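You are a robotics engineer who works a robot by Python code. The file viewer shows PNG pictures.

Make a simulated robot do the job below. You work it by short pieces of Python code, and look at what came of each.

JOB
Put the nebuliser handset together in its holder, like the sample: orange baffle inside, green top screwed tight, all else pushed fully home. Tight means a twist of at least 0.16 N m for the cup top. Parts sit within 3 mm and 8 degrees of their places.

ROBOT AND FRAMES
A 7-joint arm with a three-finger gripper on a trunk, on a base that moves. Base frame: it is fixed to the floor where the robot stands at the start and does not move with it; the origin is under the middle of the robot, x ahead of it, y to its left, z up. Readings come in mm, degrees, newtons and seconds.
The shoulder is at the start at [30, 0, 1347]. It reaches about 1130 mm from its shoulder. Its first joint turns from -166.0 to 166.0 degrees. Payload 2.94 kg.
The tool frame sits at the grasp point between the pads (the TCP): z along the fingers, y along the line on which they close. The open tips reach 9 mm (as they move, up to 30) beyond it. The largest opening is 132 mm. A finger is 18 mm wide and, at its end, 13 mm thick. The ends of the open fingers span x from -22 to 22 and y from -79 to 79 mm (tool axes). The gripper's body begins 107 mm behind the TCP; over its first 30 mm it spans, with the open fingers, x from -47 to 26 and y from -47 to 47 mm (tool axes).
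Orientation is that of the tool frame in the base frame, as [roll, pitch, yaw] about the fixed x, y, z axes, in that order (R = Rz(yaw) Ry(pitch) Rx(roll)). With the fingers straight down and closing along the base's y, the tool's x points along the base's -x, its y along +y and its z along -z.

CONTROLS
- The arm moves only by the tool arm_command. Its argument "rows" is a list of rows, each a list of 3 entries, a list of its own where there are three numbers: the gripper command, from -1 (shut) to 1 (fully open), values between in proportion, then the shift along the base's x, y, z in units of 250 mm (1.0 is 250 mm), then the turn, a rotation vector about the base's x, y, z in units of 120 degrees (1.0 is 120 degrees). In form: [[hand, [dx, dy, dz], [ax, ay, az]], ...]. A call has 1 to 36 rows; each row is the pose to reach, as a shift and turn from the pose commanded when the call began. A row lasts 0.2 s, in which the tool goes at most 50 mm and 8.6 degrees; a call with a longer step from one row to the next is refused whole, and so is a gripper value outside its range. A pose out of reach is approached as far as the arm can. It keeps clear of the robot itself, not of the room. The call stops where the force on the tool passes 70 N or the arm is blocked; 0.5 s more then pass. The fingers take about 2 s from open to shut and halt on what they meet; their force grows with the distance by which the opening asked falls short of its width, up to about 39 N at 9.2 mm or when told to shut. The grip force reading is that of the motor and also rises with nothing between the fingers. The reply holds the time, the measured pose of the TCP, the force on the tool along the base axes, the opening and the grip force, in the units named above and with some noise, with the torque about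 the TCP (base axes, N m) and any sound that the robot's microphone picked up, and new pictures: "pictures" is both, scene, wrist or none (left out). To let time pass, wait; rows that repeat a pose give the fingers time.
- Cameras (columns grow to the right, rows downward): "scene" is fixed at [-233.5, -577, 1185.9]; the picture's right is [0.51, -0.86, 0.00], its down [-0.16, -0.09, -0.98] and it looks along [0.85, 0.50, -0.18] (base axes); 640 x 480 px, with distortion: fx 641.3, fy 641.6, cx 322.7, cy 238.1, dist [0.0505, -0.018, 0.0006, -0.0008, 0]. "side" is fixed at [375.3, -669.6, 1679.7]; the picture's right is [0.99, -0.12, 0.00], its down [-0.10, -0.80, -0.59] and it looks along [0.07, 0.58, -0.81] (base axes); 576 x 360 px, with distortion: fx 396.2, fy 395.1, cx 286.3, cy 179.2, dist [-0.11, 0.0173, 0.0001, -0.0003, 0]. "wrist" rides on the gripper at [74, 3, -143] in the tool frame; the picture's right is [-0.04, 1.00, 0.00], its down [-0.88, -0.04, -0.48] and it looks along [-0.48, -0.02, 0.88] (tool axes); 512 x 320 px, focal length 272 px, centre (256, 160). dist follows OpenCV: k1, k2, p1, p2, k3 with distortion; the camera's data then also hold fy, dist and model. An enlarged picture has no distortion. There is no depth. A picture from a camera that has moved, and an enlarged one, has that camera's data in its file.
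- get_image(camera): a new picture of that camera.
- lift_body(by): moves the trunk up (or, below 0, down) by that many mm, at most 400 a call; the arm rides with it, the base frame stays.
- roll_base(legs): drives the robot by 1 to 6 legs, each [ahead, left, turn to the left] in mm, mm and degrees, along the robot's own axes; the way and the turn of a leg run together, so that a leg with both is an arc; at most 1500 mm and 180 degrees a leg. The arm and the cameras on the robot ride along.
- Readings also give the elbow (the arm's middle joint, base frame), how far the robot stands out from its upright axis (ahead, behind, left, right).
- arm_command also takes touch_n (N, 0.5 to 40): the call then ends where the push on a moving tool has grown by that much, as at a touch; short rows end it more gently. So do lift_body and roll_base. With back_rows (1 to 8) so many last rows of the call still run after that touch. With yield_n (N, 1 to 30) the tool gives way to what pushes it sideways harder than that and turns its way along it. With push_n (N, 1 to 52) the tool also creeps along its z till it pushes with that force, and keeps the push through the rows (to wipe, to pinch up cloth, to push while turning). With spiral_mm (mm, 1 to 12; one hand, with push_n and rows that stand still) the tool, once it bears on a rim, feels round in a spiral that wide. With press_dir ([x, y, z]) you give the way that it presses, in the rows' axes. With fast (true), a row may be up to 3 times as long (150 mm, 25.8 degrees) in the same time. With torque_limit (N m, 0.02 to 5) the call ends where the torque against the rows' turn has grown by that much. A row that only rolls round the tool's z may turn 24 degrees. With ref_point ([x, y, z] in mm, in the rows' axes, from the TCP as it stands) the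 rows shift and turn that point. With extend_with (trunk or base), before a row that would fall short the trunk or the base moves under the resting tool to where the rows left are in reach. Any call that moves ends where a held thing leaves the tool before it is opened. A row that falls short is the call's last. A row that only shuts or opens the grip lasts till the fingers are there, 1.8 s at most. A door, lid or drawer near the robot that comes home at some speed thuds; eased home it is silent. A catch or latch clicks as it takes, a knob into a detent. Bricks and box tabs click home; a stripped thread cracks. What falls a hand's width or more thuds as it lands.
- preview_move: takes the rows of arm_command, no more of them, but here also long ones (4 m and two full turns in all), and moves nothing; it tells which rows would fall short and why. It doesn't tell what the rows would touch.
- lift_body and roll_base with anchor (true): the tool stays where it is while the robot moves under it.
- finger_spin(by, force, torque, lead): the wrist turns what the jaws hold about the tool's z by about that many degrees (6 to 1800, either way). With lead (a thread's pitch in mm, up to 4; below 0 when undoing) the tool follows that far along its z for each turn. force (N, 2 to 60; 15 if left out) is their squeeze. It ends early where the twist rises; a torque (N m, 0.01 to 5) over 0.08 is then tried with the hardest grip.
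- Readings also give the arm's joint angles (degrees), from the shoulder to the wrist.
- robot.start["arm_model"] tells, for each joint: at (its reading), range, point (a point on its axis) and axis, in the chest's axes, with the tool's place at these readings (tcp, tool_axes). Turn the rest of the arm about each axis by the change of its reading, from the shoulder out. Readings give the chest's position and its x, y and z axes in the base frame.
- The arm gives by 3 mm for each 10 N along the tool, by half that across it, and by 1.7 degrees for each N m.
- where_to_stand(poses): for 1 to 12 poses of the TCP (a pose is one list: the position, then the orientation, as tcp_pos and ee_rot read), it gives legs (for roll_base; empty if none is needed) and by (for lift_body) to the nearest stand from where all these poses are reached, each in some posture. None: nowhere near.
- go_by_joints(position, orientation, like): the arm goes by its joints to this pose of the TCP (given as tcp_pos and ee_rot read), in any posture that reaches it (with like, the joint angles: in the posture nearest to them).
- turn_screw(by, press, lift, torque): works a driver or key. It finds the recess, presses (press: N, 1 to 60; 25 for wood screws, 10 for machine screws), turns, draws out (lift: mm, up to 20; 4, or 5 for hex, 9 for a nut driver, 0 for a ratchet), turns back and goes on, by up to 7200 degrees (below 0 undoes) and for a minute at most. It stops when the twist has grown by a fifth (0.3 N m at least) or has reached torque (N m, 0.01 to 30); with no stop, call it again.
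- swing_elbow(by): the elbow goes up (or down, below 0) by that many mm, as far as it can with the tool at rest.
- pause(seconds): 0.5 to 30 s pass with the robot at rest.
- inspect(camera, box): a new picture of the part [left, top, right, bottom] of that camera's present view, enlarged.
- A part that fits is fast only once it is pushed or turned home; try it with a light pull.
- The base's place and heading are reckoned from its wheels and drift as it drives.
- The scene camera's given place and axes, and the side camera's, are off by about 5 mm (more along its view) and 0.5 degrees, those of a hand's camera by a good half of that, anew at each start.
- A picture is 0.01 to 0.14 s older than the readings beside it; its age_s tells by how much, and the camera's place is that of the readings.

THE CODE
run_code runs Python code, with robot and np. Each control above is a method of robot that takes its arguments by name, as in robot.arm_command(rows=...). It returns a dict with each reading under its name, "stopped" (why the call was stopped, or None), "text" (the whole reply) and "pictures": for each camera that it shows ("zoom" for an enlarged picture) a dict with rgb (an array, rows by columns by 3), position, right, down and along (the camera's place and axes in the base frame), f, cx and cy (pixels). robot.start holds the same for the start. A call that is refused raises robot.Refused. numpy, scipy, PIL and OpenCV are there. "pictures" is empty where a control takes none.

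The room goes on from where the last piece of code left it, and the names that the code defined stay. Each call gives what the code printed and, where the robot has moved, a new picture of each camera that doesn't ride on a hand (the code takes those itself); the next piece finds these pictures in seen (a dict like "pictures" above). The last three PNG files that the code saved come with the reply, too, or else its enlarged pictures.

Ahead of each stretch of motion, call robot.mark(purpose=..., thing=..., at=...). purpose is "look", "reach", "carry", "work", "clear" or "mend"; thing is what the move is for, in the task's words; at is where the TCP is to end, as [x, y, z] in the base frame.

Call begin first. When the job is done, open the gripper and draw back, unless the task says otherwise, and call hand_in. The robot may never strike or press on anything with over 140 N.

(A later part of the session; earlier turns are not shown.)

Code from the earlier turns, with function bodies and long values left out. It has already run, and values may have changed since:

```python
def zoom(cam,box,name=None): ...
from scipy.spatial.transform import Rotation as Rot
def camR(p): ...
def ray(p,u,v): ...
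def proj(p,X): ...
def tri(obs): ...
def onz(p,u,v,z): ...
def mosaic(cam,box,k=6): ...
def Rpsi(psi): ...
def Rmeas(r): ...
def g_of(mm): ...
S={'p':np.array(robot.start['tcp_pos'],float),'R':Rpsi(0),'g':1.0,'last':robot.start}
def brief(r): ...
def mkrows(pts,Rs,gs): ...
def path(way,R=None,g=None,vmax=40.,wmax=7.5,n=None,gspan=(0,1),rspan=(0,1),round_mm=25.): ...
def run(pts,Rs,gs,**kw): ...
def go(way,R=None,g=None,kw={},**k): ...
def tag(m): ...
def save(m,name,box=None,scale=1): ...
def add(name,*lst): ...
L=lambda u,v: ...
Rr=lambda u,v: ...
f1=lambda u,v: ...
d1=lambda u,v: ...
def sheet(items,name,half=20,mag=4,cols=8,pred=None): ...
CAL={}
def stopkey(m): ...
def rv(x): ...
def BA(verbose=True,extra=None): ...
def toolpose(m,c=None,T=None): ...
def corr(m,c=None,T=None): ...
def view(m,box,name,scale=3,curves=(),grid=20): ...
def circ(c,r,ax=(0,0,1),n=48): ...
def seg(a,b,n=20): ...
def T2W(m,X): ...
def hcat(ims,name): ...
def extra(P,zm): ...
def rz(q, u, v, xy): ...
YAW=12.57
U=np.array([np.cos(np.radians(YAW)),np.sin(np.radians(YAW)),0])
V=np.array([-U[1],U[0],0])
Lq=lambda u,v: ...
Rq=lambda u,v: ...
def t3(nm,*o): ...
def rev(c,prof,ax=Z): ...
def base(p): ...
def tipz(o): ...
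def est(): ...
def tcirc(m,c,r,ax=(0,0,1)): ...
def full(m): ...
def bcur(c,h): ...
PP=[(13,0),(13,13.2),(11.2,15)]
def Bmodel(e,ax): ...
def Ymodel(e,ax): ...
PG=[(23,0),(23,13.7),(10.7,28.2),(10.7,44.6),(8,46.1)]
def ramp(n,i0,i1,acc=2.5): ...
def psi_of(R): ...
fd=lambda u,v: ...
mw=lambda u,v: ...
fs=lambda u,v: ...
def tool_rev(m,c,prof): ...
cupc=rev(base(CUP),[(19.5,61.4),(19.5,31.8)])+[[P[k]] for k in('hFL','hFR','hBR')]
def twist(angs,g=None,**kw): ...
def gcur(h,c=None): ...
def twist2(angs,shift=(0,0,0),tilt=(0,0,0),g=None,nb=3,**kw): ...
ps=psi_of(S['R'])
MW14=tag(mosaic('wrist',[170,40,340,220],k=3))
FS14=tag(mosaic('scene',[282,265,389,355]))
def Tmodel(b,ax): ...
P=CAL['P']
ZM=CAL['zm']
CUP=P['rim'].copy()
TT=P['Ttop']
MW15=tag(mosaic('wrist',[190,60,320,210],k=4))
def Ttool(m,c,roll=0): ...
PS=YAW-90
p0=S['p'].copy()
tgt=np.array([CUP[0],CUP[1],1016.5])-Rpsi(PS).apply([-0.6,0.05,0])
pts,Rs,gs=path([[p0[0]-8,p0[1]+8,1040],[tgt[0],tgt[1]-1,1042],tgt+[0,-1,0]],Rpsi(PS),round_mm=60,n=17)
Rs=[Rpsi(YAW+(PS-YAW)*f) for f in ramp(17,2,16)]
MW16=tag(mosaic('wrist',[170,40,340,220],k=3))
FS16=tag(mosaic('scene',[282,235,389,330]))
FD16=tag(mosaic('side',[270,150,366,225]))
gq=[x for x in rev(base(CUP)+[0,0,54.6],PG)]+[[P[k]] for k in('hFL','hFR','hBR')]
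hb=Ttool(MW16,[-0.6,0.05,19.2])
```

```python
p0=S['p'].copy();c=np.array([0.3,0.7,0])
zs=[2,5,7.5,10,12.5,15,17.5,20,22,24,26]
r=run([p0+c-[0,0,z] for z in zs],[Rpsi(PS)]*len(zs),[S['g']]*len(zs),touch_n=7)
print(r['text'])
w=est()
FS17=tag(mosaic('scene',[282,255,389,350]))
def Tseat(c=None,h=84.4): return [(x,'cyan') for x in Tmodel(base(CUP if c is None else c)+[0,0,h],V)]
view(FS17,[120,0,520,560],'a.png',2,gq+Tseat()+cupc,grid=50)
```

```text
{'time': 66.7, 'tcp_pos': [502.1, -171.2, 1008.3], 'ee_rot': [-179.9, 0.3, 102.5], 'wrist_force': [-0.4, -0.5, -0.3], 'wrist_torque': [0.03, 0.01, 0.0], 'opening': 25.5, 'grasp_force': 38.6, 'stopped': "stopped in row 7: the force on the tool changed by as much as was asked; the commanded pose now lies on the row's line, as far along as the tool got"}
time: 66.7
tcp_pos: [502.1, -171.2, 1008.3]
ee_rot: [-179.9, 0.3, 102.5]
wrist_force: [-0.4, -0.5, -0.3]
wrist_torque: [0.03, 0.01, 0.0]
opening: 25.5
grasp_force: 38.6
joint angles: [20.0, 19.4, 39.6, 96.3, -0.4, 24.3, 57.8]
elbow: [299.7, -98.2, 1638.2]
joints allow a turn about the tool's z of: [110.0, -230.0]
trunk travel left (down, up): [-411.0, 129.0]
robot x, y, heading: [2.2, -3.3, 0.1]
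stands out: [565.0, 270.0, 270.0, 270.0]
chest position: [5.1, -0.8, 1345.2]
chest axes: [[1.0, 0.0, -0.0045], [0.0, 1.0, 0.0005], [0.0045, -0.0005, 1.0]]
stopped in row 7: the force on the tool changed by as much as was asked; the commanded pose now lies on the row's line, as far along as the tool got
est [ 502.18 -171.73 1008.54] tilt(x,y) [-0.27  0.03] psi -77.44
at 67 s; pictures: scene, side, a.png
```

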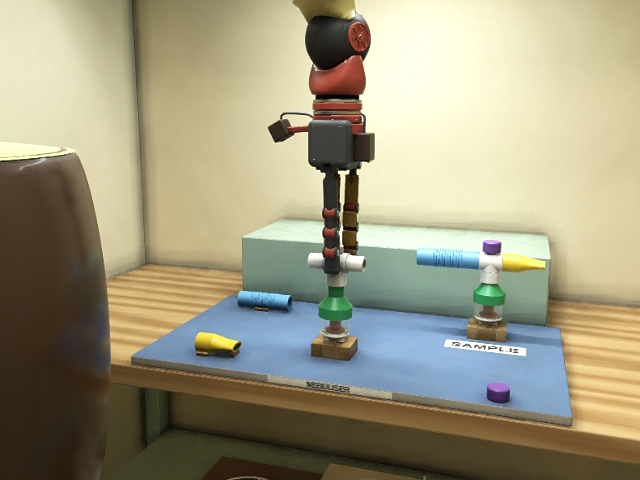

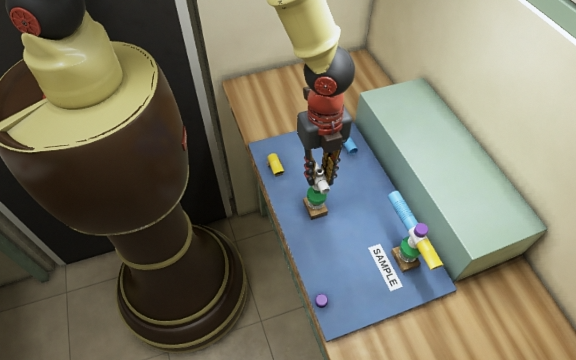

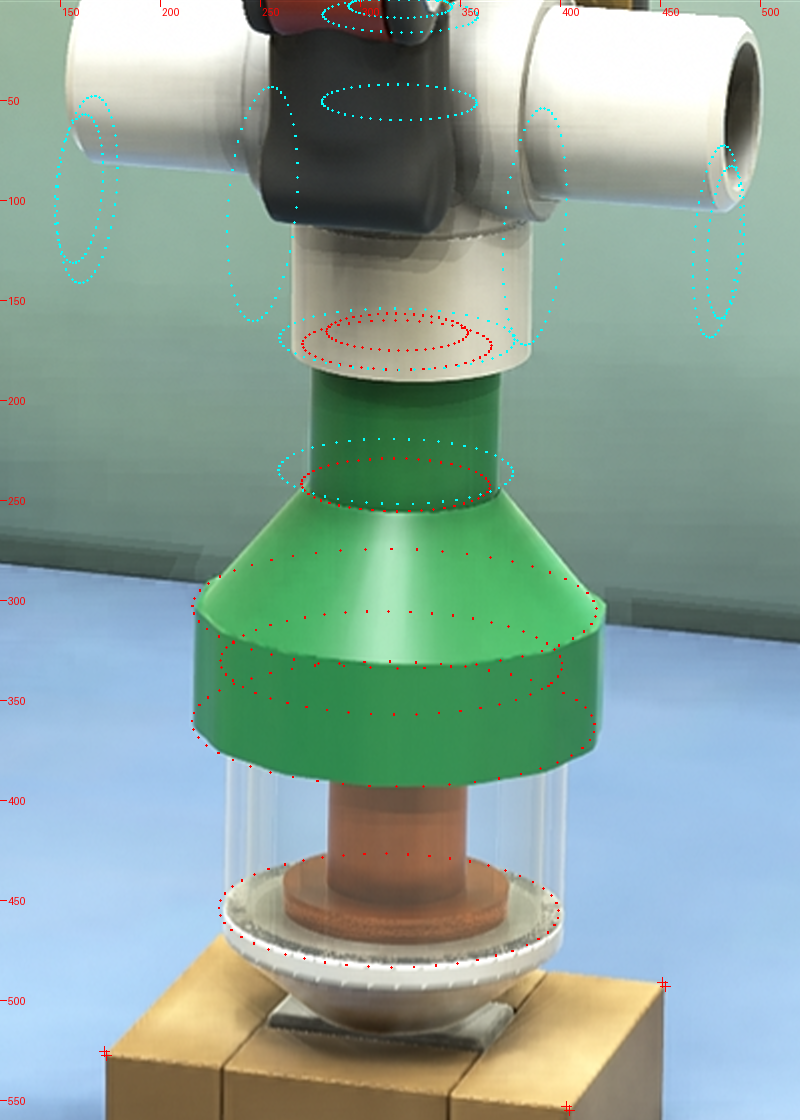

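```python
MW17=tag(mosaic('wrist',[200,50,310,130],k=4))
FD17=tag(mosaic('side',[270,150,366,225]))
hb=Ttool(MW17,[-0.6,0.05,19.2])
hcat([view(MW17,full(MW17),None,2,gq+hb+cupc,grid=100),view(FD17,[170,50,400,420],None,3,gq+hb+cupc,grid=50)],'a.png')
print(T2W(MW17,[-0.6,0.05,49.1]),CUP)
```

```text
[ 502.34 -172.53  959.45] [ 501.64 -171.6   922.75]
at 67 s; pictures: a.png
```

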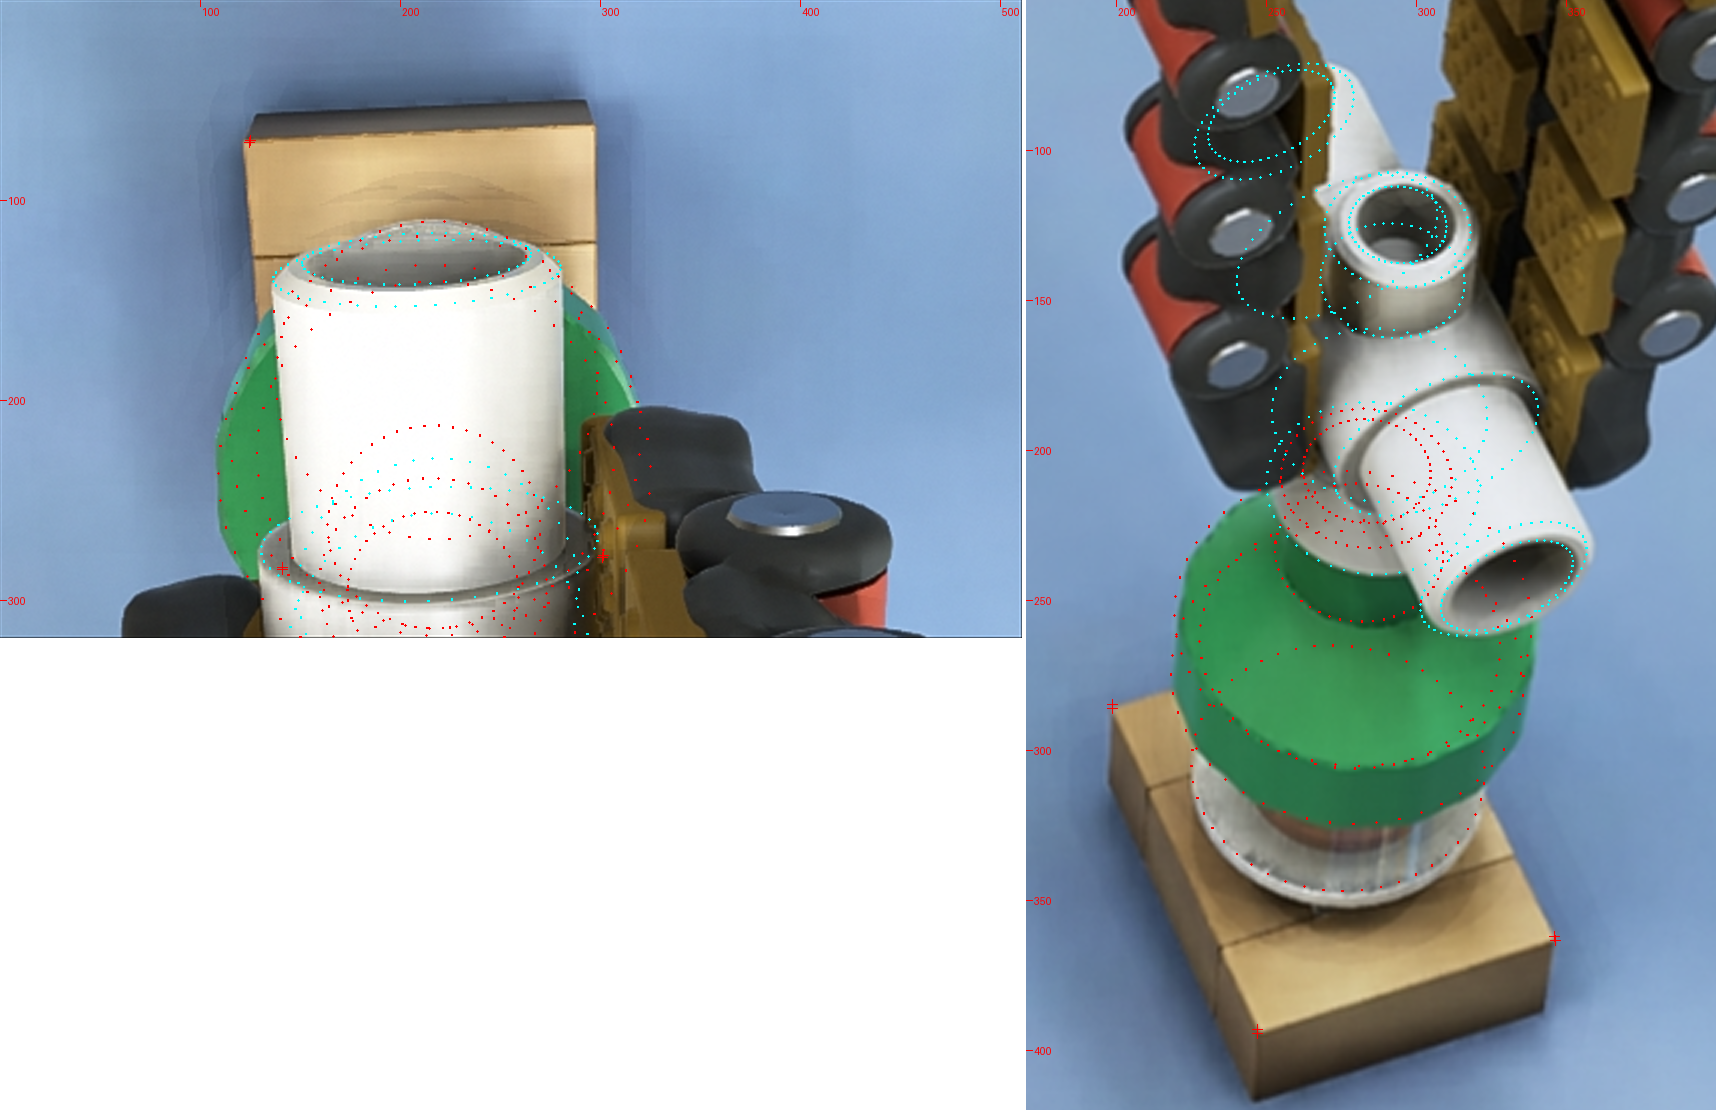

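```python
robot.mark(purpose='work',thing='T-piece',at=[501.2,-170.8,994.5])
p0=S['p'].copy();c=np.array([-1.1,1.0,0]);R0=S['R']
zs=[0,1.5,3.5,5.5,7.5,9.5,11.5,13.5,15.5,17.5,19.5,21.5]
r=run([p0+c-[0,0,z] for z in zs],[R0]*len(zs),[S['g']]*len(zs),touch_n=25)
print(r['text'])
w=est()
FS18=tag(mosaic('scene',[282,255,389,350]))
view(FS18,[120,0,520,560],'a.png',2,gq+Tseat()+cupc,grid=50)
```

```text
{'time': 69.4, 'tcp_pos': [503.6, -171.6, 994.4], 'ee_rot': [179.9, 0.5, 102.5], 'wrist_force': [-1.3, 0.2, 18.7], 'wrist_torque': [0.06, 0.13, -0.01], 'opening': 25.5, 'grasp_force': 38.9, 'stopped': None}
time: 69.4
tcp_pos: [503.6, -171.6, 994.4]
ee_rot: [179.9, 0.5, 102.5]
wrist_force: [-1.3, 0.2, 18.7]
wrist_torque: [0.06, 0.13, -0.01]
opening: 25.5
grasp_force: 38.9
joint angles: [19.9, 21.1, 40.2, 95.3, -0.5, 22.9, 58.1]
elbow: [309.6, -100.6, 1627.7]
joints allow a turn about the tool's z of: [110.0, -230.0]
trunk travel left (down, up): [-411.0, 129.0]
robot x, y, heading: [2.2, -3.3, 0.1]
stands out: [564.0, 270.0, 270.0, 270.0]
chest position: [3.9, 0.1, 1347.3]
chest axes: [[1.0, 0.0, -0.0026], [0.0, 1.0, -0.0001], [0.0026, 0.0001, 1.0]]
heard: snap
est [ 503.2 -171.8  993.8] tilt(x,y) [-0.4  -0.12] psi -77.48
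at 69 s; pictures: scene, side, a.png
```

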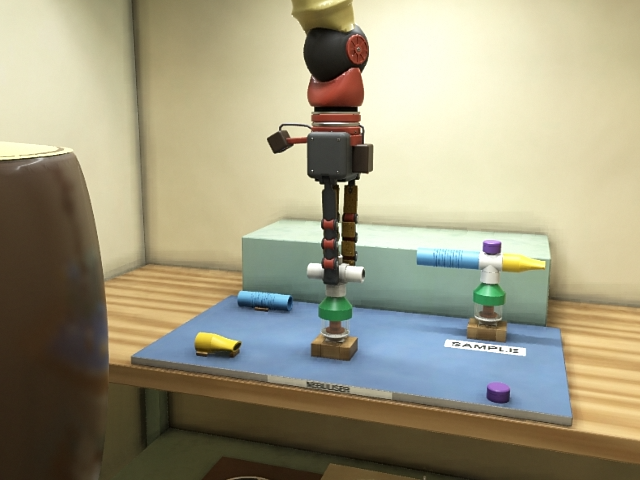

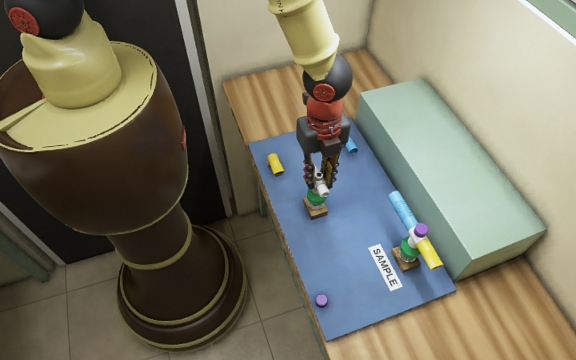

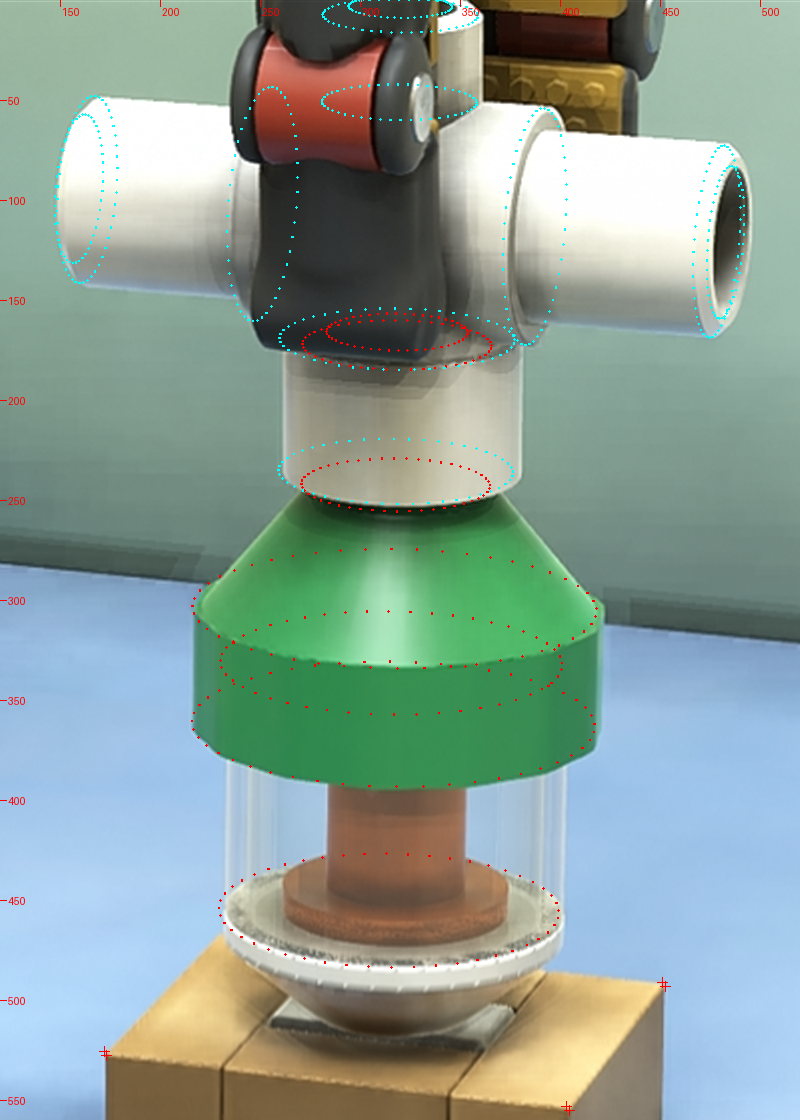

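```python
def rel(shifts,gs=None,**kw):
    gs=[S['g']]*len(shifts) if gs is None else gs
    r=robot.arm_command(rows=[[float(g),[float(x)/250 for x in s],[0,0,0]] for s,g in zip(shifts,gs)],**kw)
    S['last']=r;S['g']=gs[-1];brief(r);print([l for l in r['text'].split('\n') if l.startswith(('heard','mean','stopped','the ','since'))]);return r
r=rel([[-0.3,0.3,3],[-0.6,0.6,6],[-0.6,0.6,8.5]],touch_n=30)
w=est()
FS19=tag(mosaic('scene',[282,255,389,350]))
view(FS19,[120,0,520,560],'a.png',2,gq+Tseat()+cupc,grid=50)
```

```text
{'time': 70.4, 'tcp_pos': [502.2, -170.2, 994.4], 'ee_rot': [179.8, 0.3, 102.5], 'wrist_force': [0.4, 0.2, 1.4], 'wrist_torque': [-0.03, -0.1, 0.01], 'opening': 25.5, 'grasp_force': 38.7, 'stopped': None}
[]
est [ 501.43 -171.22  994.32] tilt(x,y) [-0.26 -0.23] psi -77.48
at 70 s; pictures: scene, side, a.png
```

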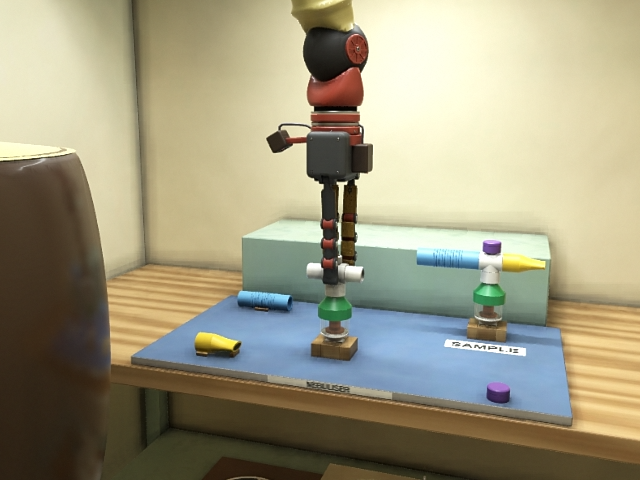

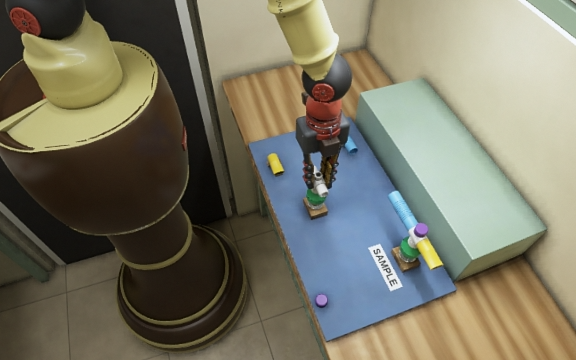

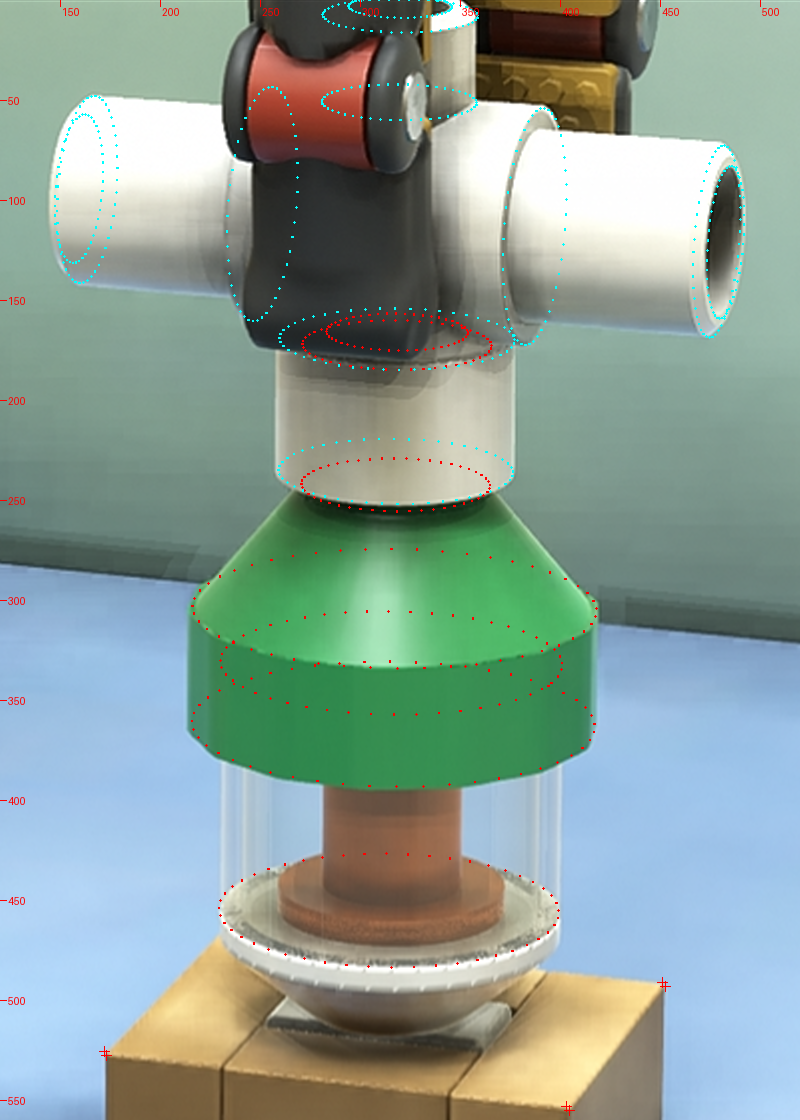

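```python
r=rel([[0,0,1.2],[0,0,2.8]],touch_n=8)
w=est()
FS20=tag(mosaic('scene',[282,255,389,350]))
view(FS20,[120,0,520,560],'a.png',2,gq+Tseat()+cupc,grid=50)
```

```text
{'time': 71.0, 'tcp_pos': [500.5, -169.8, 996.4], 'ee_rot': [179.8, 0.3, 102.6], 'wrist_force': [0.4, 0.1, -1.3], 'wrist_torque': [0.03, -0.09, -0.02], 'opening': 25.5, 'grasp_force': 38.7, 'stopped': None}
[]
est [ 499.46 -170.69  996.85] tilt(x,y) [-0.24 -0.22] psi -77.41
at 71 s; pictures: scene, side, a.png
```

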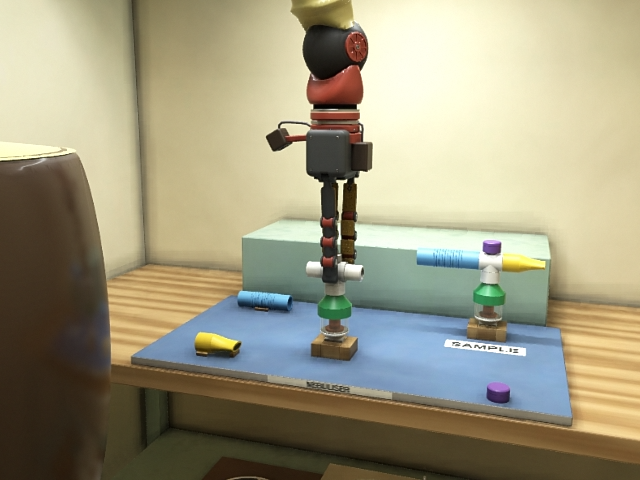

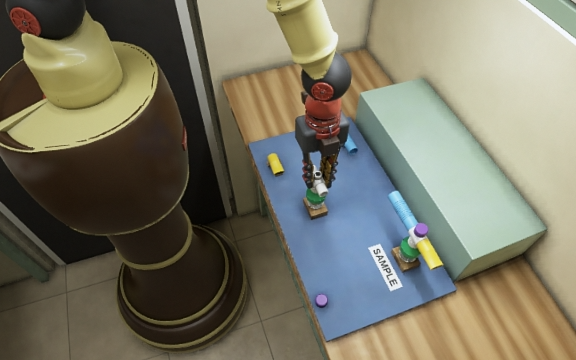

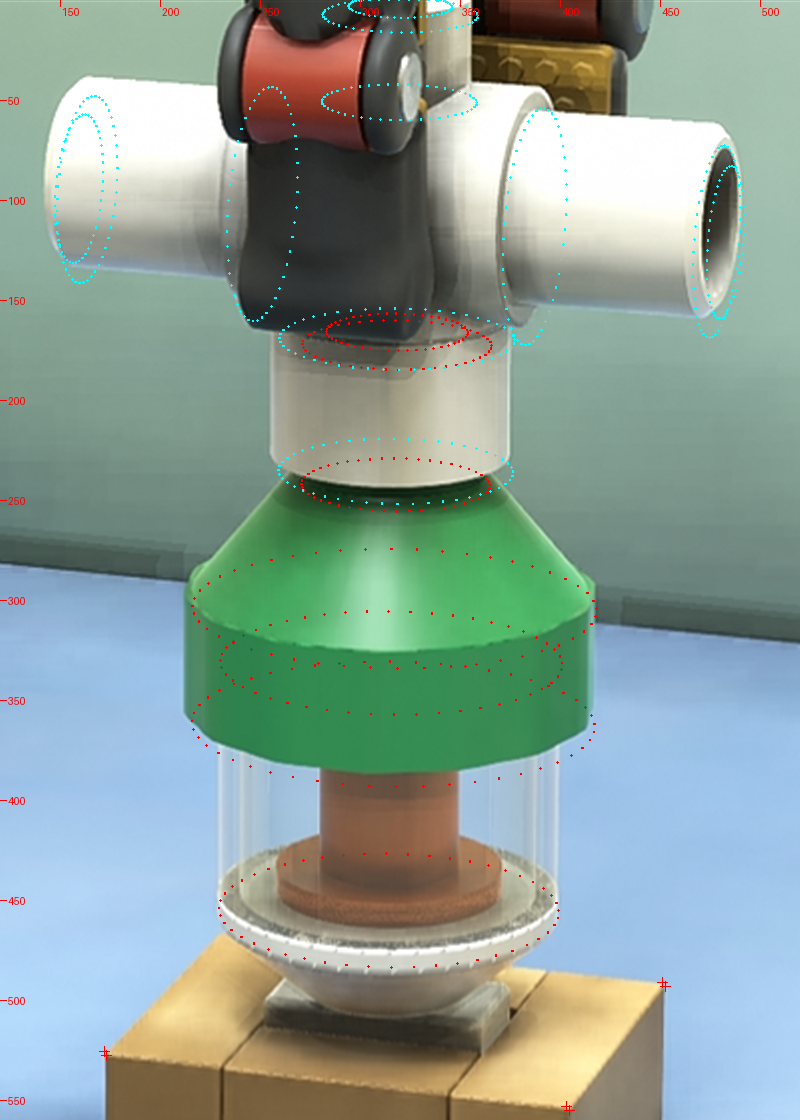

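```python
r=rel([[0.5,-0.3,-1.8],[0.8,-0.5,-3.8],[0.8,-0.5,-3.8]],[S['g'],S['g'],S['g']])
print(r['text'])
w=est()
```

```text
{'time': 71.7, 'tcp_pos': [501.8, -171.4, 994.4], 'ee_rot': [-179.9, 0.2, 102.5], 'wrist_force': [0.0, -0.2, 0.0], 'wrist_torque': [-0.02, 0.09, 0.03], 'opening': 25.5, 'grasp_force': 38.6, 'stopped': None}
[]
time: 71.7
tcp_pos: [501.8, -171.4, 994.4]
ee_rot: [-179.9, 0.2, 102.5]
wrist_force: [0.0, -0.2, 0.0]
wrist_torque: [-0.02, 0.09, 0.03]
opening: 25.5
grasp_force: 38.6
joint angles: [20.0, 20.7, 40.3, 95.7, -0.4, 23.0, 57.9]
elbow: [307.2, -102.7, 1630.3]
joints allow a turn about the tool's z of: [110.0, -230.0]
trunk travel left (down, up): [-411.0, 129.0]
robot x, y, heading: [2.2, -3.3, 0.1]
stands out: [564.0, 270.0, 270.0, 270.0]
chest position: [6.1, -1.6, 1346.5]
chest axes: [[1.0, 0.0, -0.0045], [0.0, 1.0, 0.0005], [0.0045, -0.0005, 1.0]]
est [ 502.05 -171.74  994.14] tilt(x,y) [-0.2   0.07] psi -77.5
at 72 s; pictures: scene, side
```

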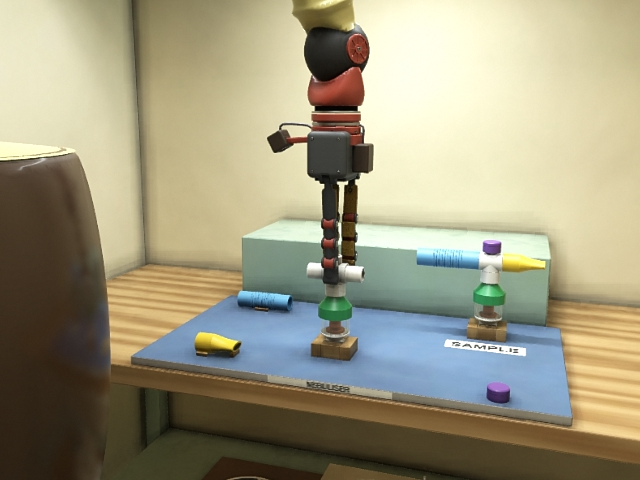

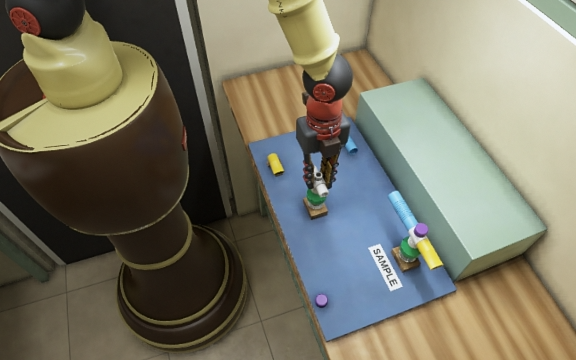

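```python
p0=S['p'].copy()
robot.mark(purpose='clear',thing='T-piece',at=[p0[0],p0[1],1040])
r=run([p0,p0+[0,0,3]],[S['R']]*2,[g_of(44),g_of(44)])
CP=P['cap']
robot.mark(purpose='reach',thing='purple cap',at=[CP[0],CP[1],893.6])
r=go([[p0[0],p0[1],1052],[CP[0]+4,CP[1]+40,1030],[CP[0],CP[1],985],[CP[0],CP[1],925]],Rpsi(PS),g_of(44),round_mm=40,n=15)
w=est()
MW21=tag(mosaic('wrist',[200,60,310,170],k=4))
FS21=tag(mosaic('scene',[282,245,389,355]))
FD21=tag(mosaic('side',[270,160,366,225]))
hcat([view(MW21,full(MW21),None,1.5,rev(base(CP),PP)+[(T2W(MW21,seg([0,0,0],[0,0,80])),'cyan')],grid=100),view(FS21,[120,0,520,620],None,1.6,gq+Tseat()+cupc,grid=50),view(FD21,[190,50,400,380],None,2.5,gq+Tseat()+cupc,grid=50)],'a.png')
```

```text
{'time': 73.2, 'tcp_pos': [501.5, -171.9, 998.1], 'ee_rot': [-179.9, 0.2, 102.5], 'wrist_force': [0.3, -0.3, 0.1], 'wrist_torque': [0.02, -0.03, -0.05], 'opening': 43.6, 'grasp_force': 0.1, 'stopped': None}
{'time': 76.6, 'tcp_pos': [476.1, -401.5, 924.5], 'ee_rot': [-179.9, 0.1, 102.5], 'wrist_force': [-0.5, 0.6, -0.5], 'wrist_torque': [0.04, -0.01, -0.03], 'opening': 43.6, 'grasp_force': 0.1, 'stopped': None}
est [ 475.76 -402.12  924.6 ] tilt(x,y) [-0.14  0.12] psi -77.46
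at 77 s; pictures: scene, side, a.png
```

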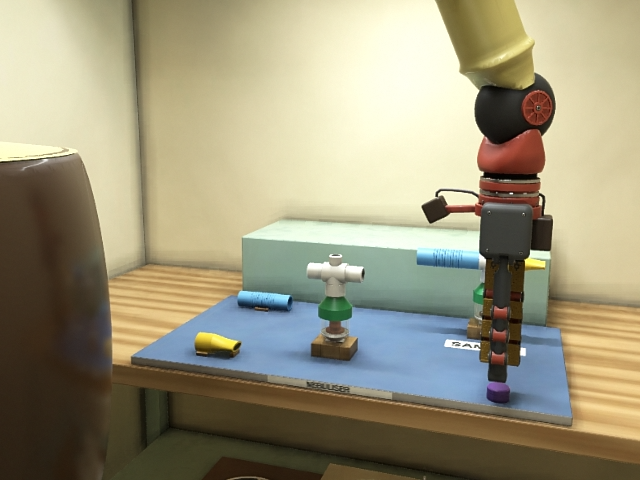

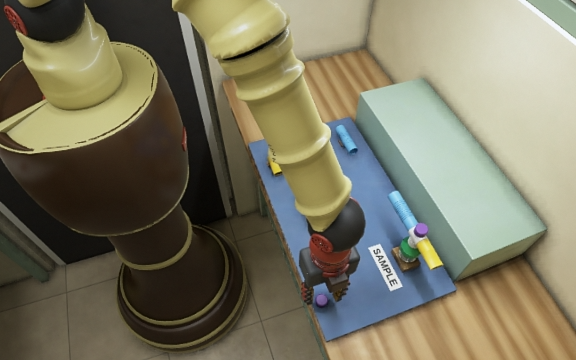

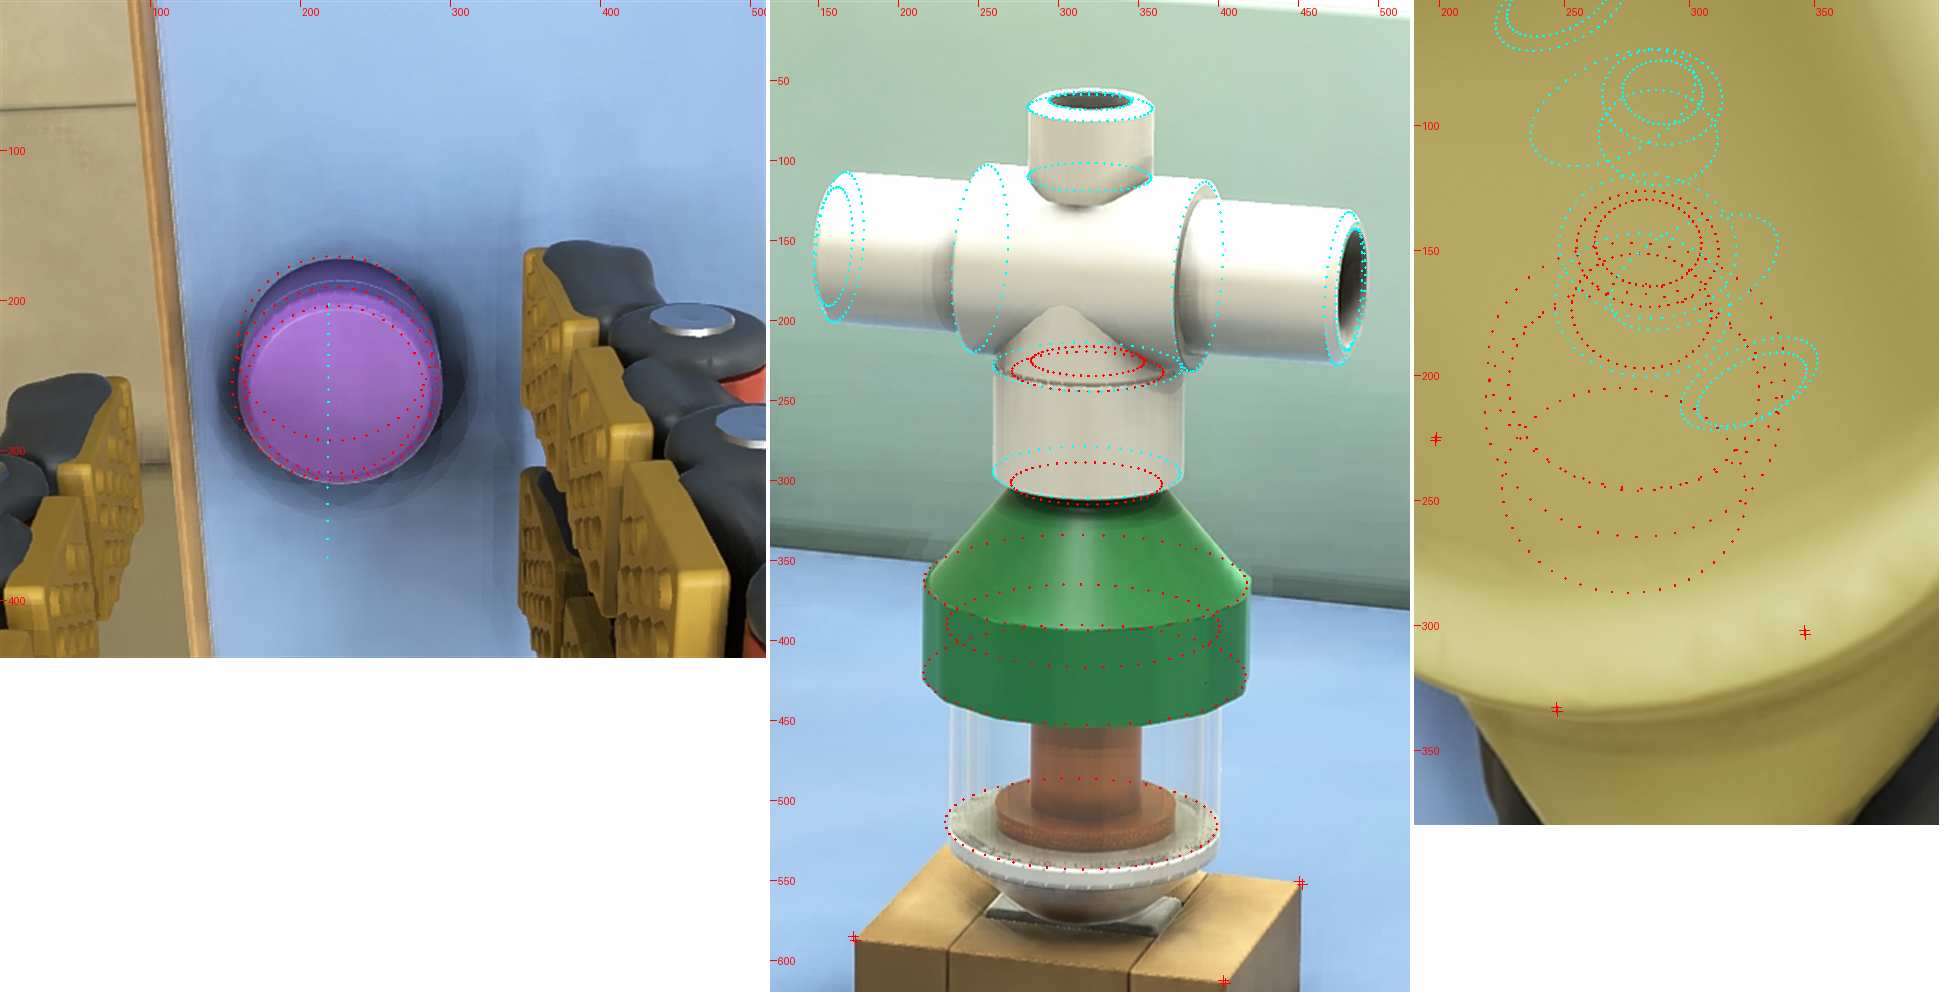

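```python
cp=onz(corr(MW21),340/1.5,391/1.5,ZM+15);print(cp,CP)
tgt=np.array([cp[0],cp[1],ZM+32.8])-0.3*U
pts,Rs,gs=path([[tgt[0],tgt[1],915],tgt],Rpsi(PS),g_of(40),n=5,round_mm=5)
pts+=[tgt]*3;Rs+=[Rs[-1]]*3;gs+=[g_of(30),g_of(16),g_of(16)]
r=run(pts,Rs,gs)
w=est()
MW22=tag(mosaic('wrist',[200,70,310,170],k=5))
zc=S['p'][2]-ZM;print(zc)
view(MW22,full(MW22),'a.png',1.6,tool_rev(MW22,[0,0.3,zc],PP),grid=100)
```

```text
[ 477.28 -402.95  876.15] [ 476.62 -403.17  876.  ]
{'time': 80.0, 'tcp_pos': [477.2, -403.5, 894.6], 'ee_rot': [179.9, 0.1, 102.6], 'wrist_force': [1.0, 0.0, 0.7], 'wrist_torque': [0.03, -0.01, 0.01], 'opening': 24.7, 'grasp_force': 32.3, 'stopped': None}
est [ 477.37 -404.42  894.07] tilt(x,y) [-0.12 -0.16] psi -77.36
32.914539745655134
at 80 s; pictures: scene, side, a.png
```

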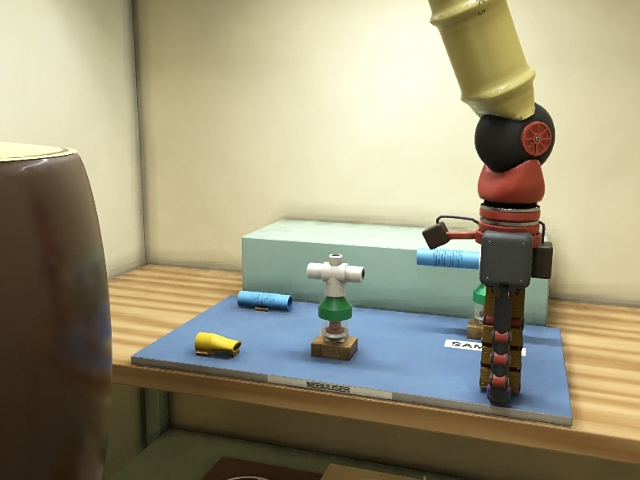

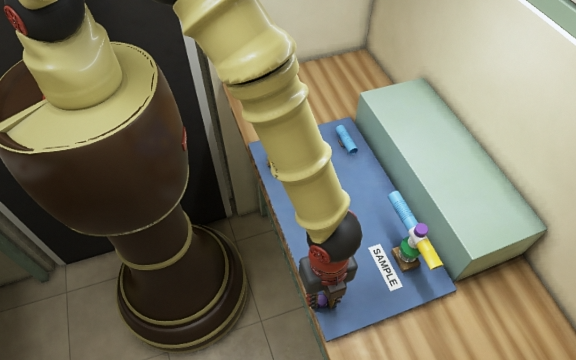

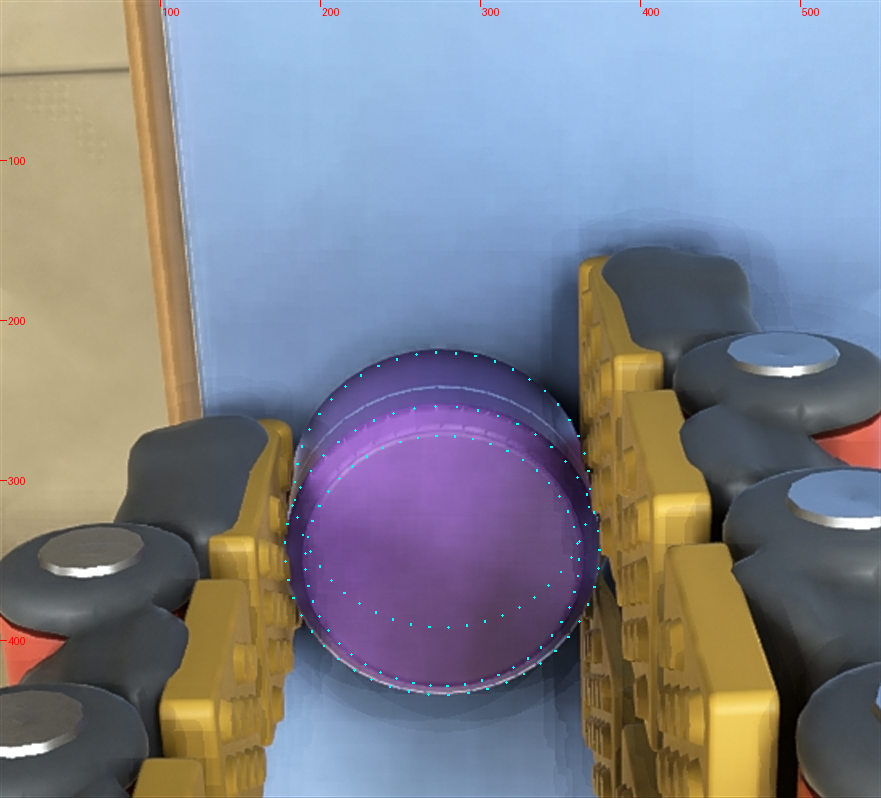

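```python
p0=S['p'].copy()
TC=np.array([CUP[0]+0.1,CUP[1]-0.1,0])
tgt=TC+[0,0,1036.5]-Rpsi(PS).apply([0.2,0.3,0])
robot.mark(purpose='carry',thing='purple cap',at=[tgt[0],tgt[1],1021.5])
r=go([[p0[0],p0[1]+3,960],[p0[0]+10,p0[1]+90,1060],[tgt[0],tgt[1]-1,1060],tgt+[0,-1,0]],Rpsi(PS),round_mm=50,n=15)
w=est()
MW23=tag(mosaic('wrist',[200,60,310,170],k=5))
FS23=tag(mosaic('scene',[282,222,389,302]))
FD23=tag(mosaic('side',[270,145,366,205]))
hb=tool_rev(MW23,[0.2,0.3,32.5],PP);ts=Tmodel(base(CUP)+[0,0,84.4],V)
hcat([view(MW23,full(MW23),None,1.5,ts+hb,grid=100),view(FS23,[200,50,440,330],None,3,ts+hb,grid=50)],'a.png')
view(FD23,[200,50,390,290],'b.png',4,ts+hb,grid=50)
print(T2W(MW23,[0.2,0.3,32.5]),CUP)
```

```text
{'time': 83.4, 'tcp_pos': [501.5, -172.6, 1035.9], 'ee_rot': [180.0, -0.1, 102.5], 'wrist_force': [0.3, 0.4, -0.3], 'wrist_torque': [0.0, -0.01, 0.03], 'opening': 24.7, 'grasp_force': 32.5, 'stopped': None}
est [ 500.07 -173.6  1036.16] tilt(x,y) [0.1 0. ] psi -77.43
[ 500.32 -173.28 1003.66] [ 501.64 -171.6   922.75]
at 83 s; pictures: scene, side, a.png, b.png
```

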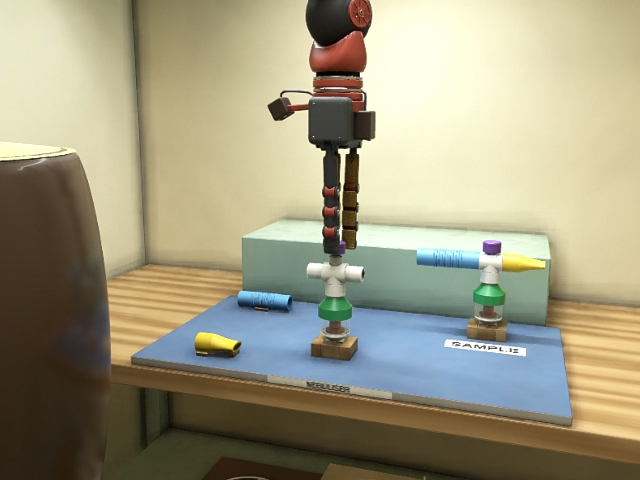

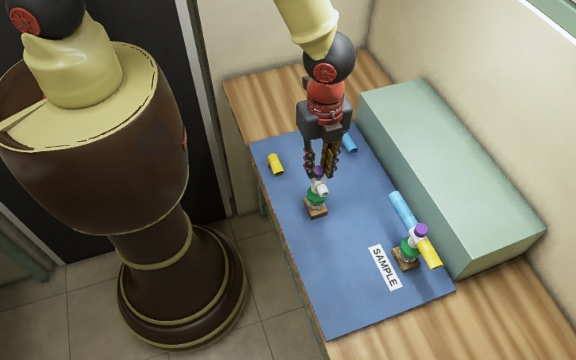

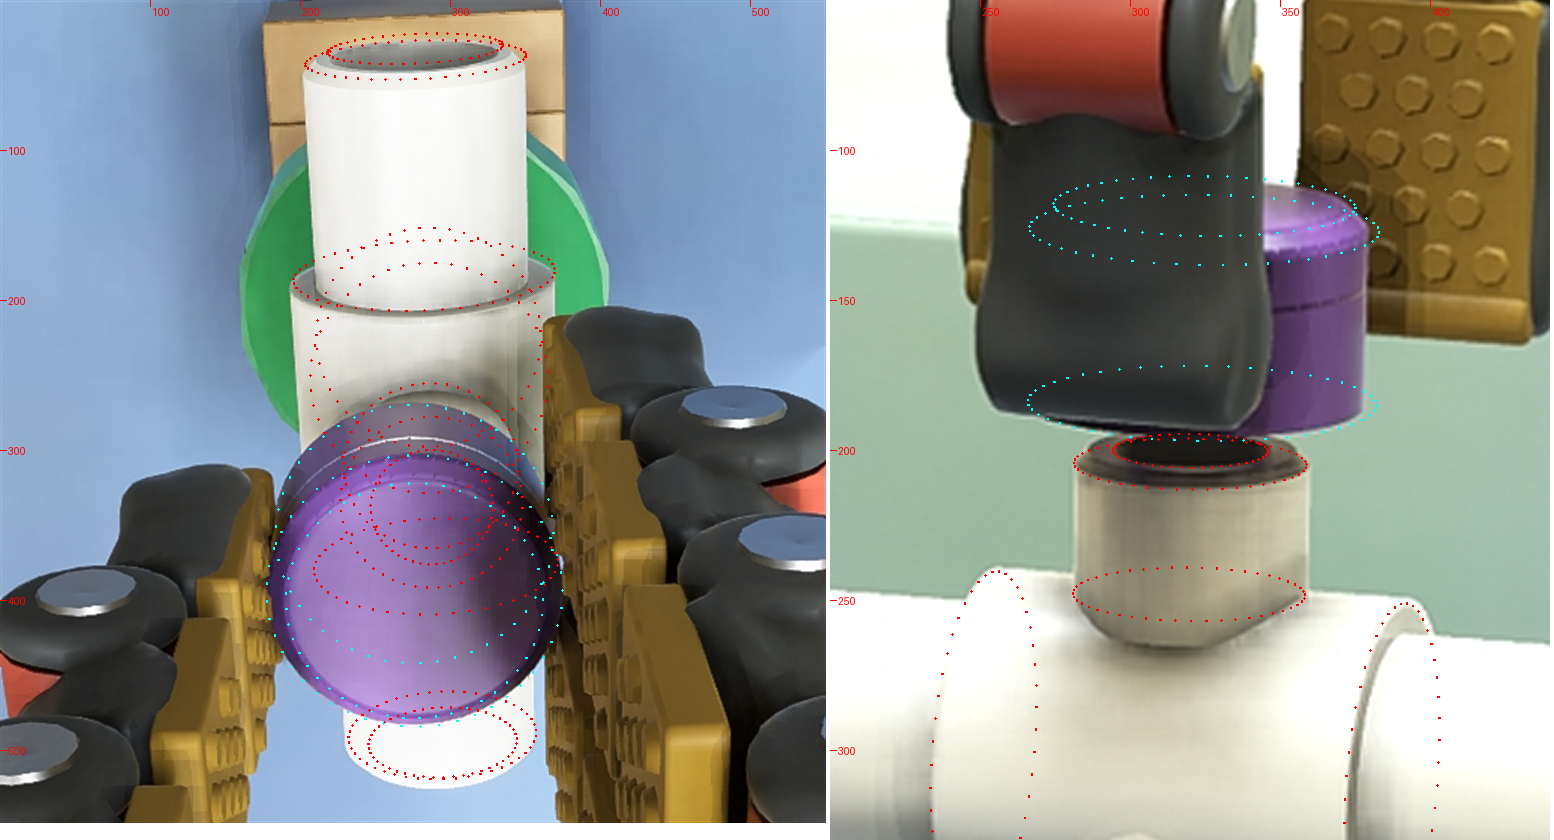

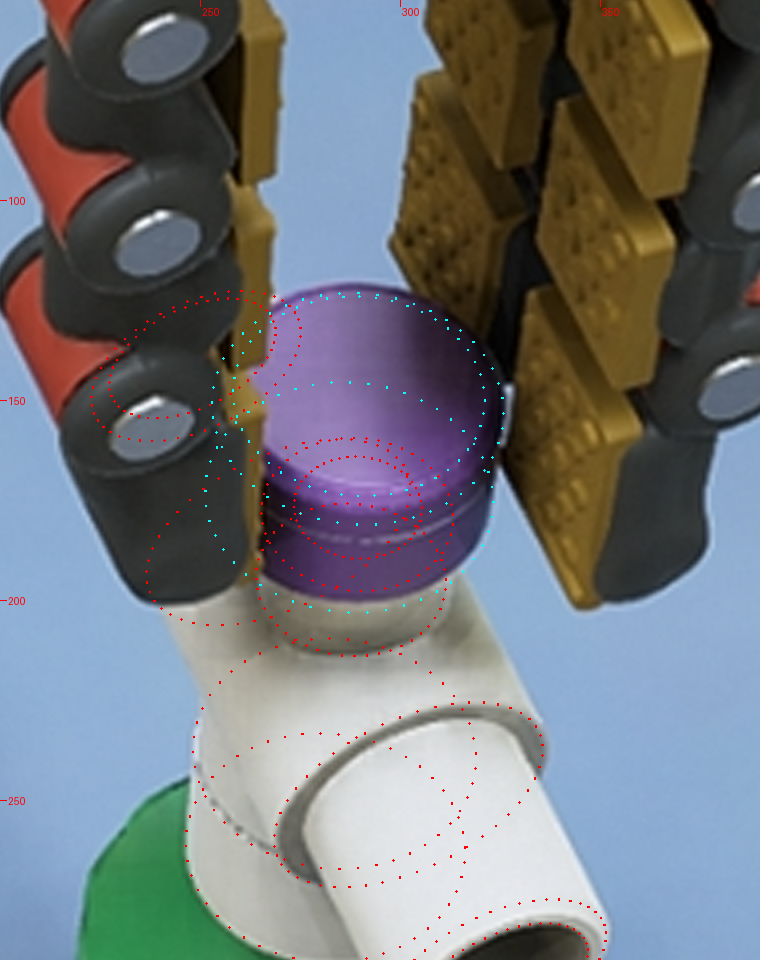

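```python
robot.mark(purpose='work',thing='purple cap',at=[501.4,-172,1021.5])
c=np.array([1.2,0.8,0])
r=rel([c-[0,0,z] for z in [0.5,2,4,6,8,10,12,14,16,18,20,22]],touch_n=20)
w=est()
FS24=tag(mosaic('scene',[282,228,389,308]))
capseat=[(x,'cyan') for x in rev(base(CUP)+[0,0,128.3],PP)]
view(FS24,[130,0,510,400],'a.png',2.6,ts+capseat,grid=50)
```

```text
{'time': 86.0, 'tcp_pos': [503.8, -171.3, 1022.6], 'ee_rot': [179.6, 0.1, 102.5], 'wrist_force': [-0.4, 0.1, 18.5], 'wrist_torque': [0.02, 0.02, 0.03], 'opening': 24.7, 'grasp_force': 32.2, 'stopped': None}
['heard: snap']
est [ 503.52 -171.81 1023.23] tilt(x,y) [-0.02 -0.41] psi -77.45
at 86 s; pictures: scene, side, a.png
```

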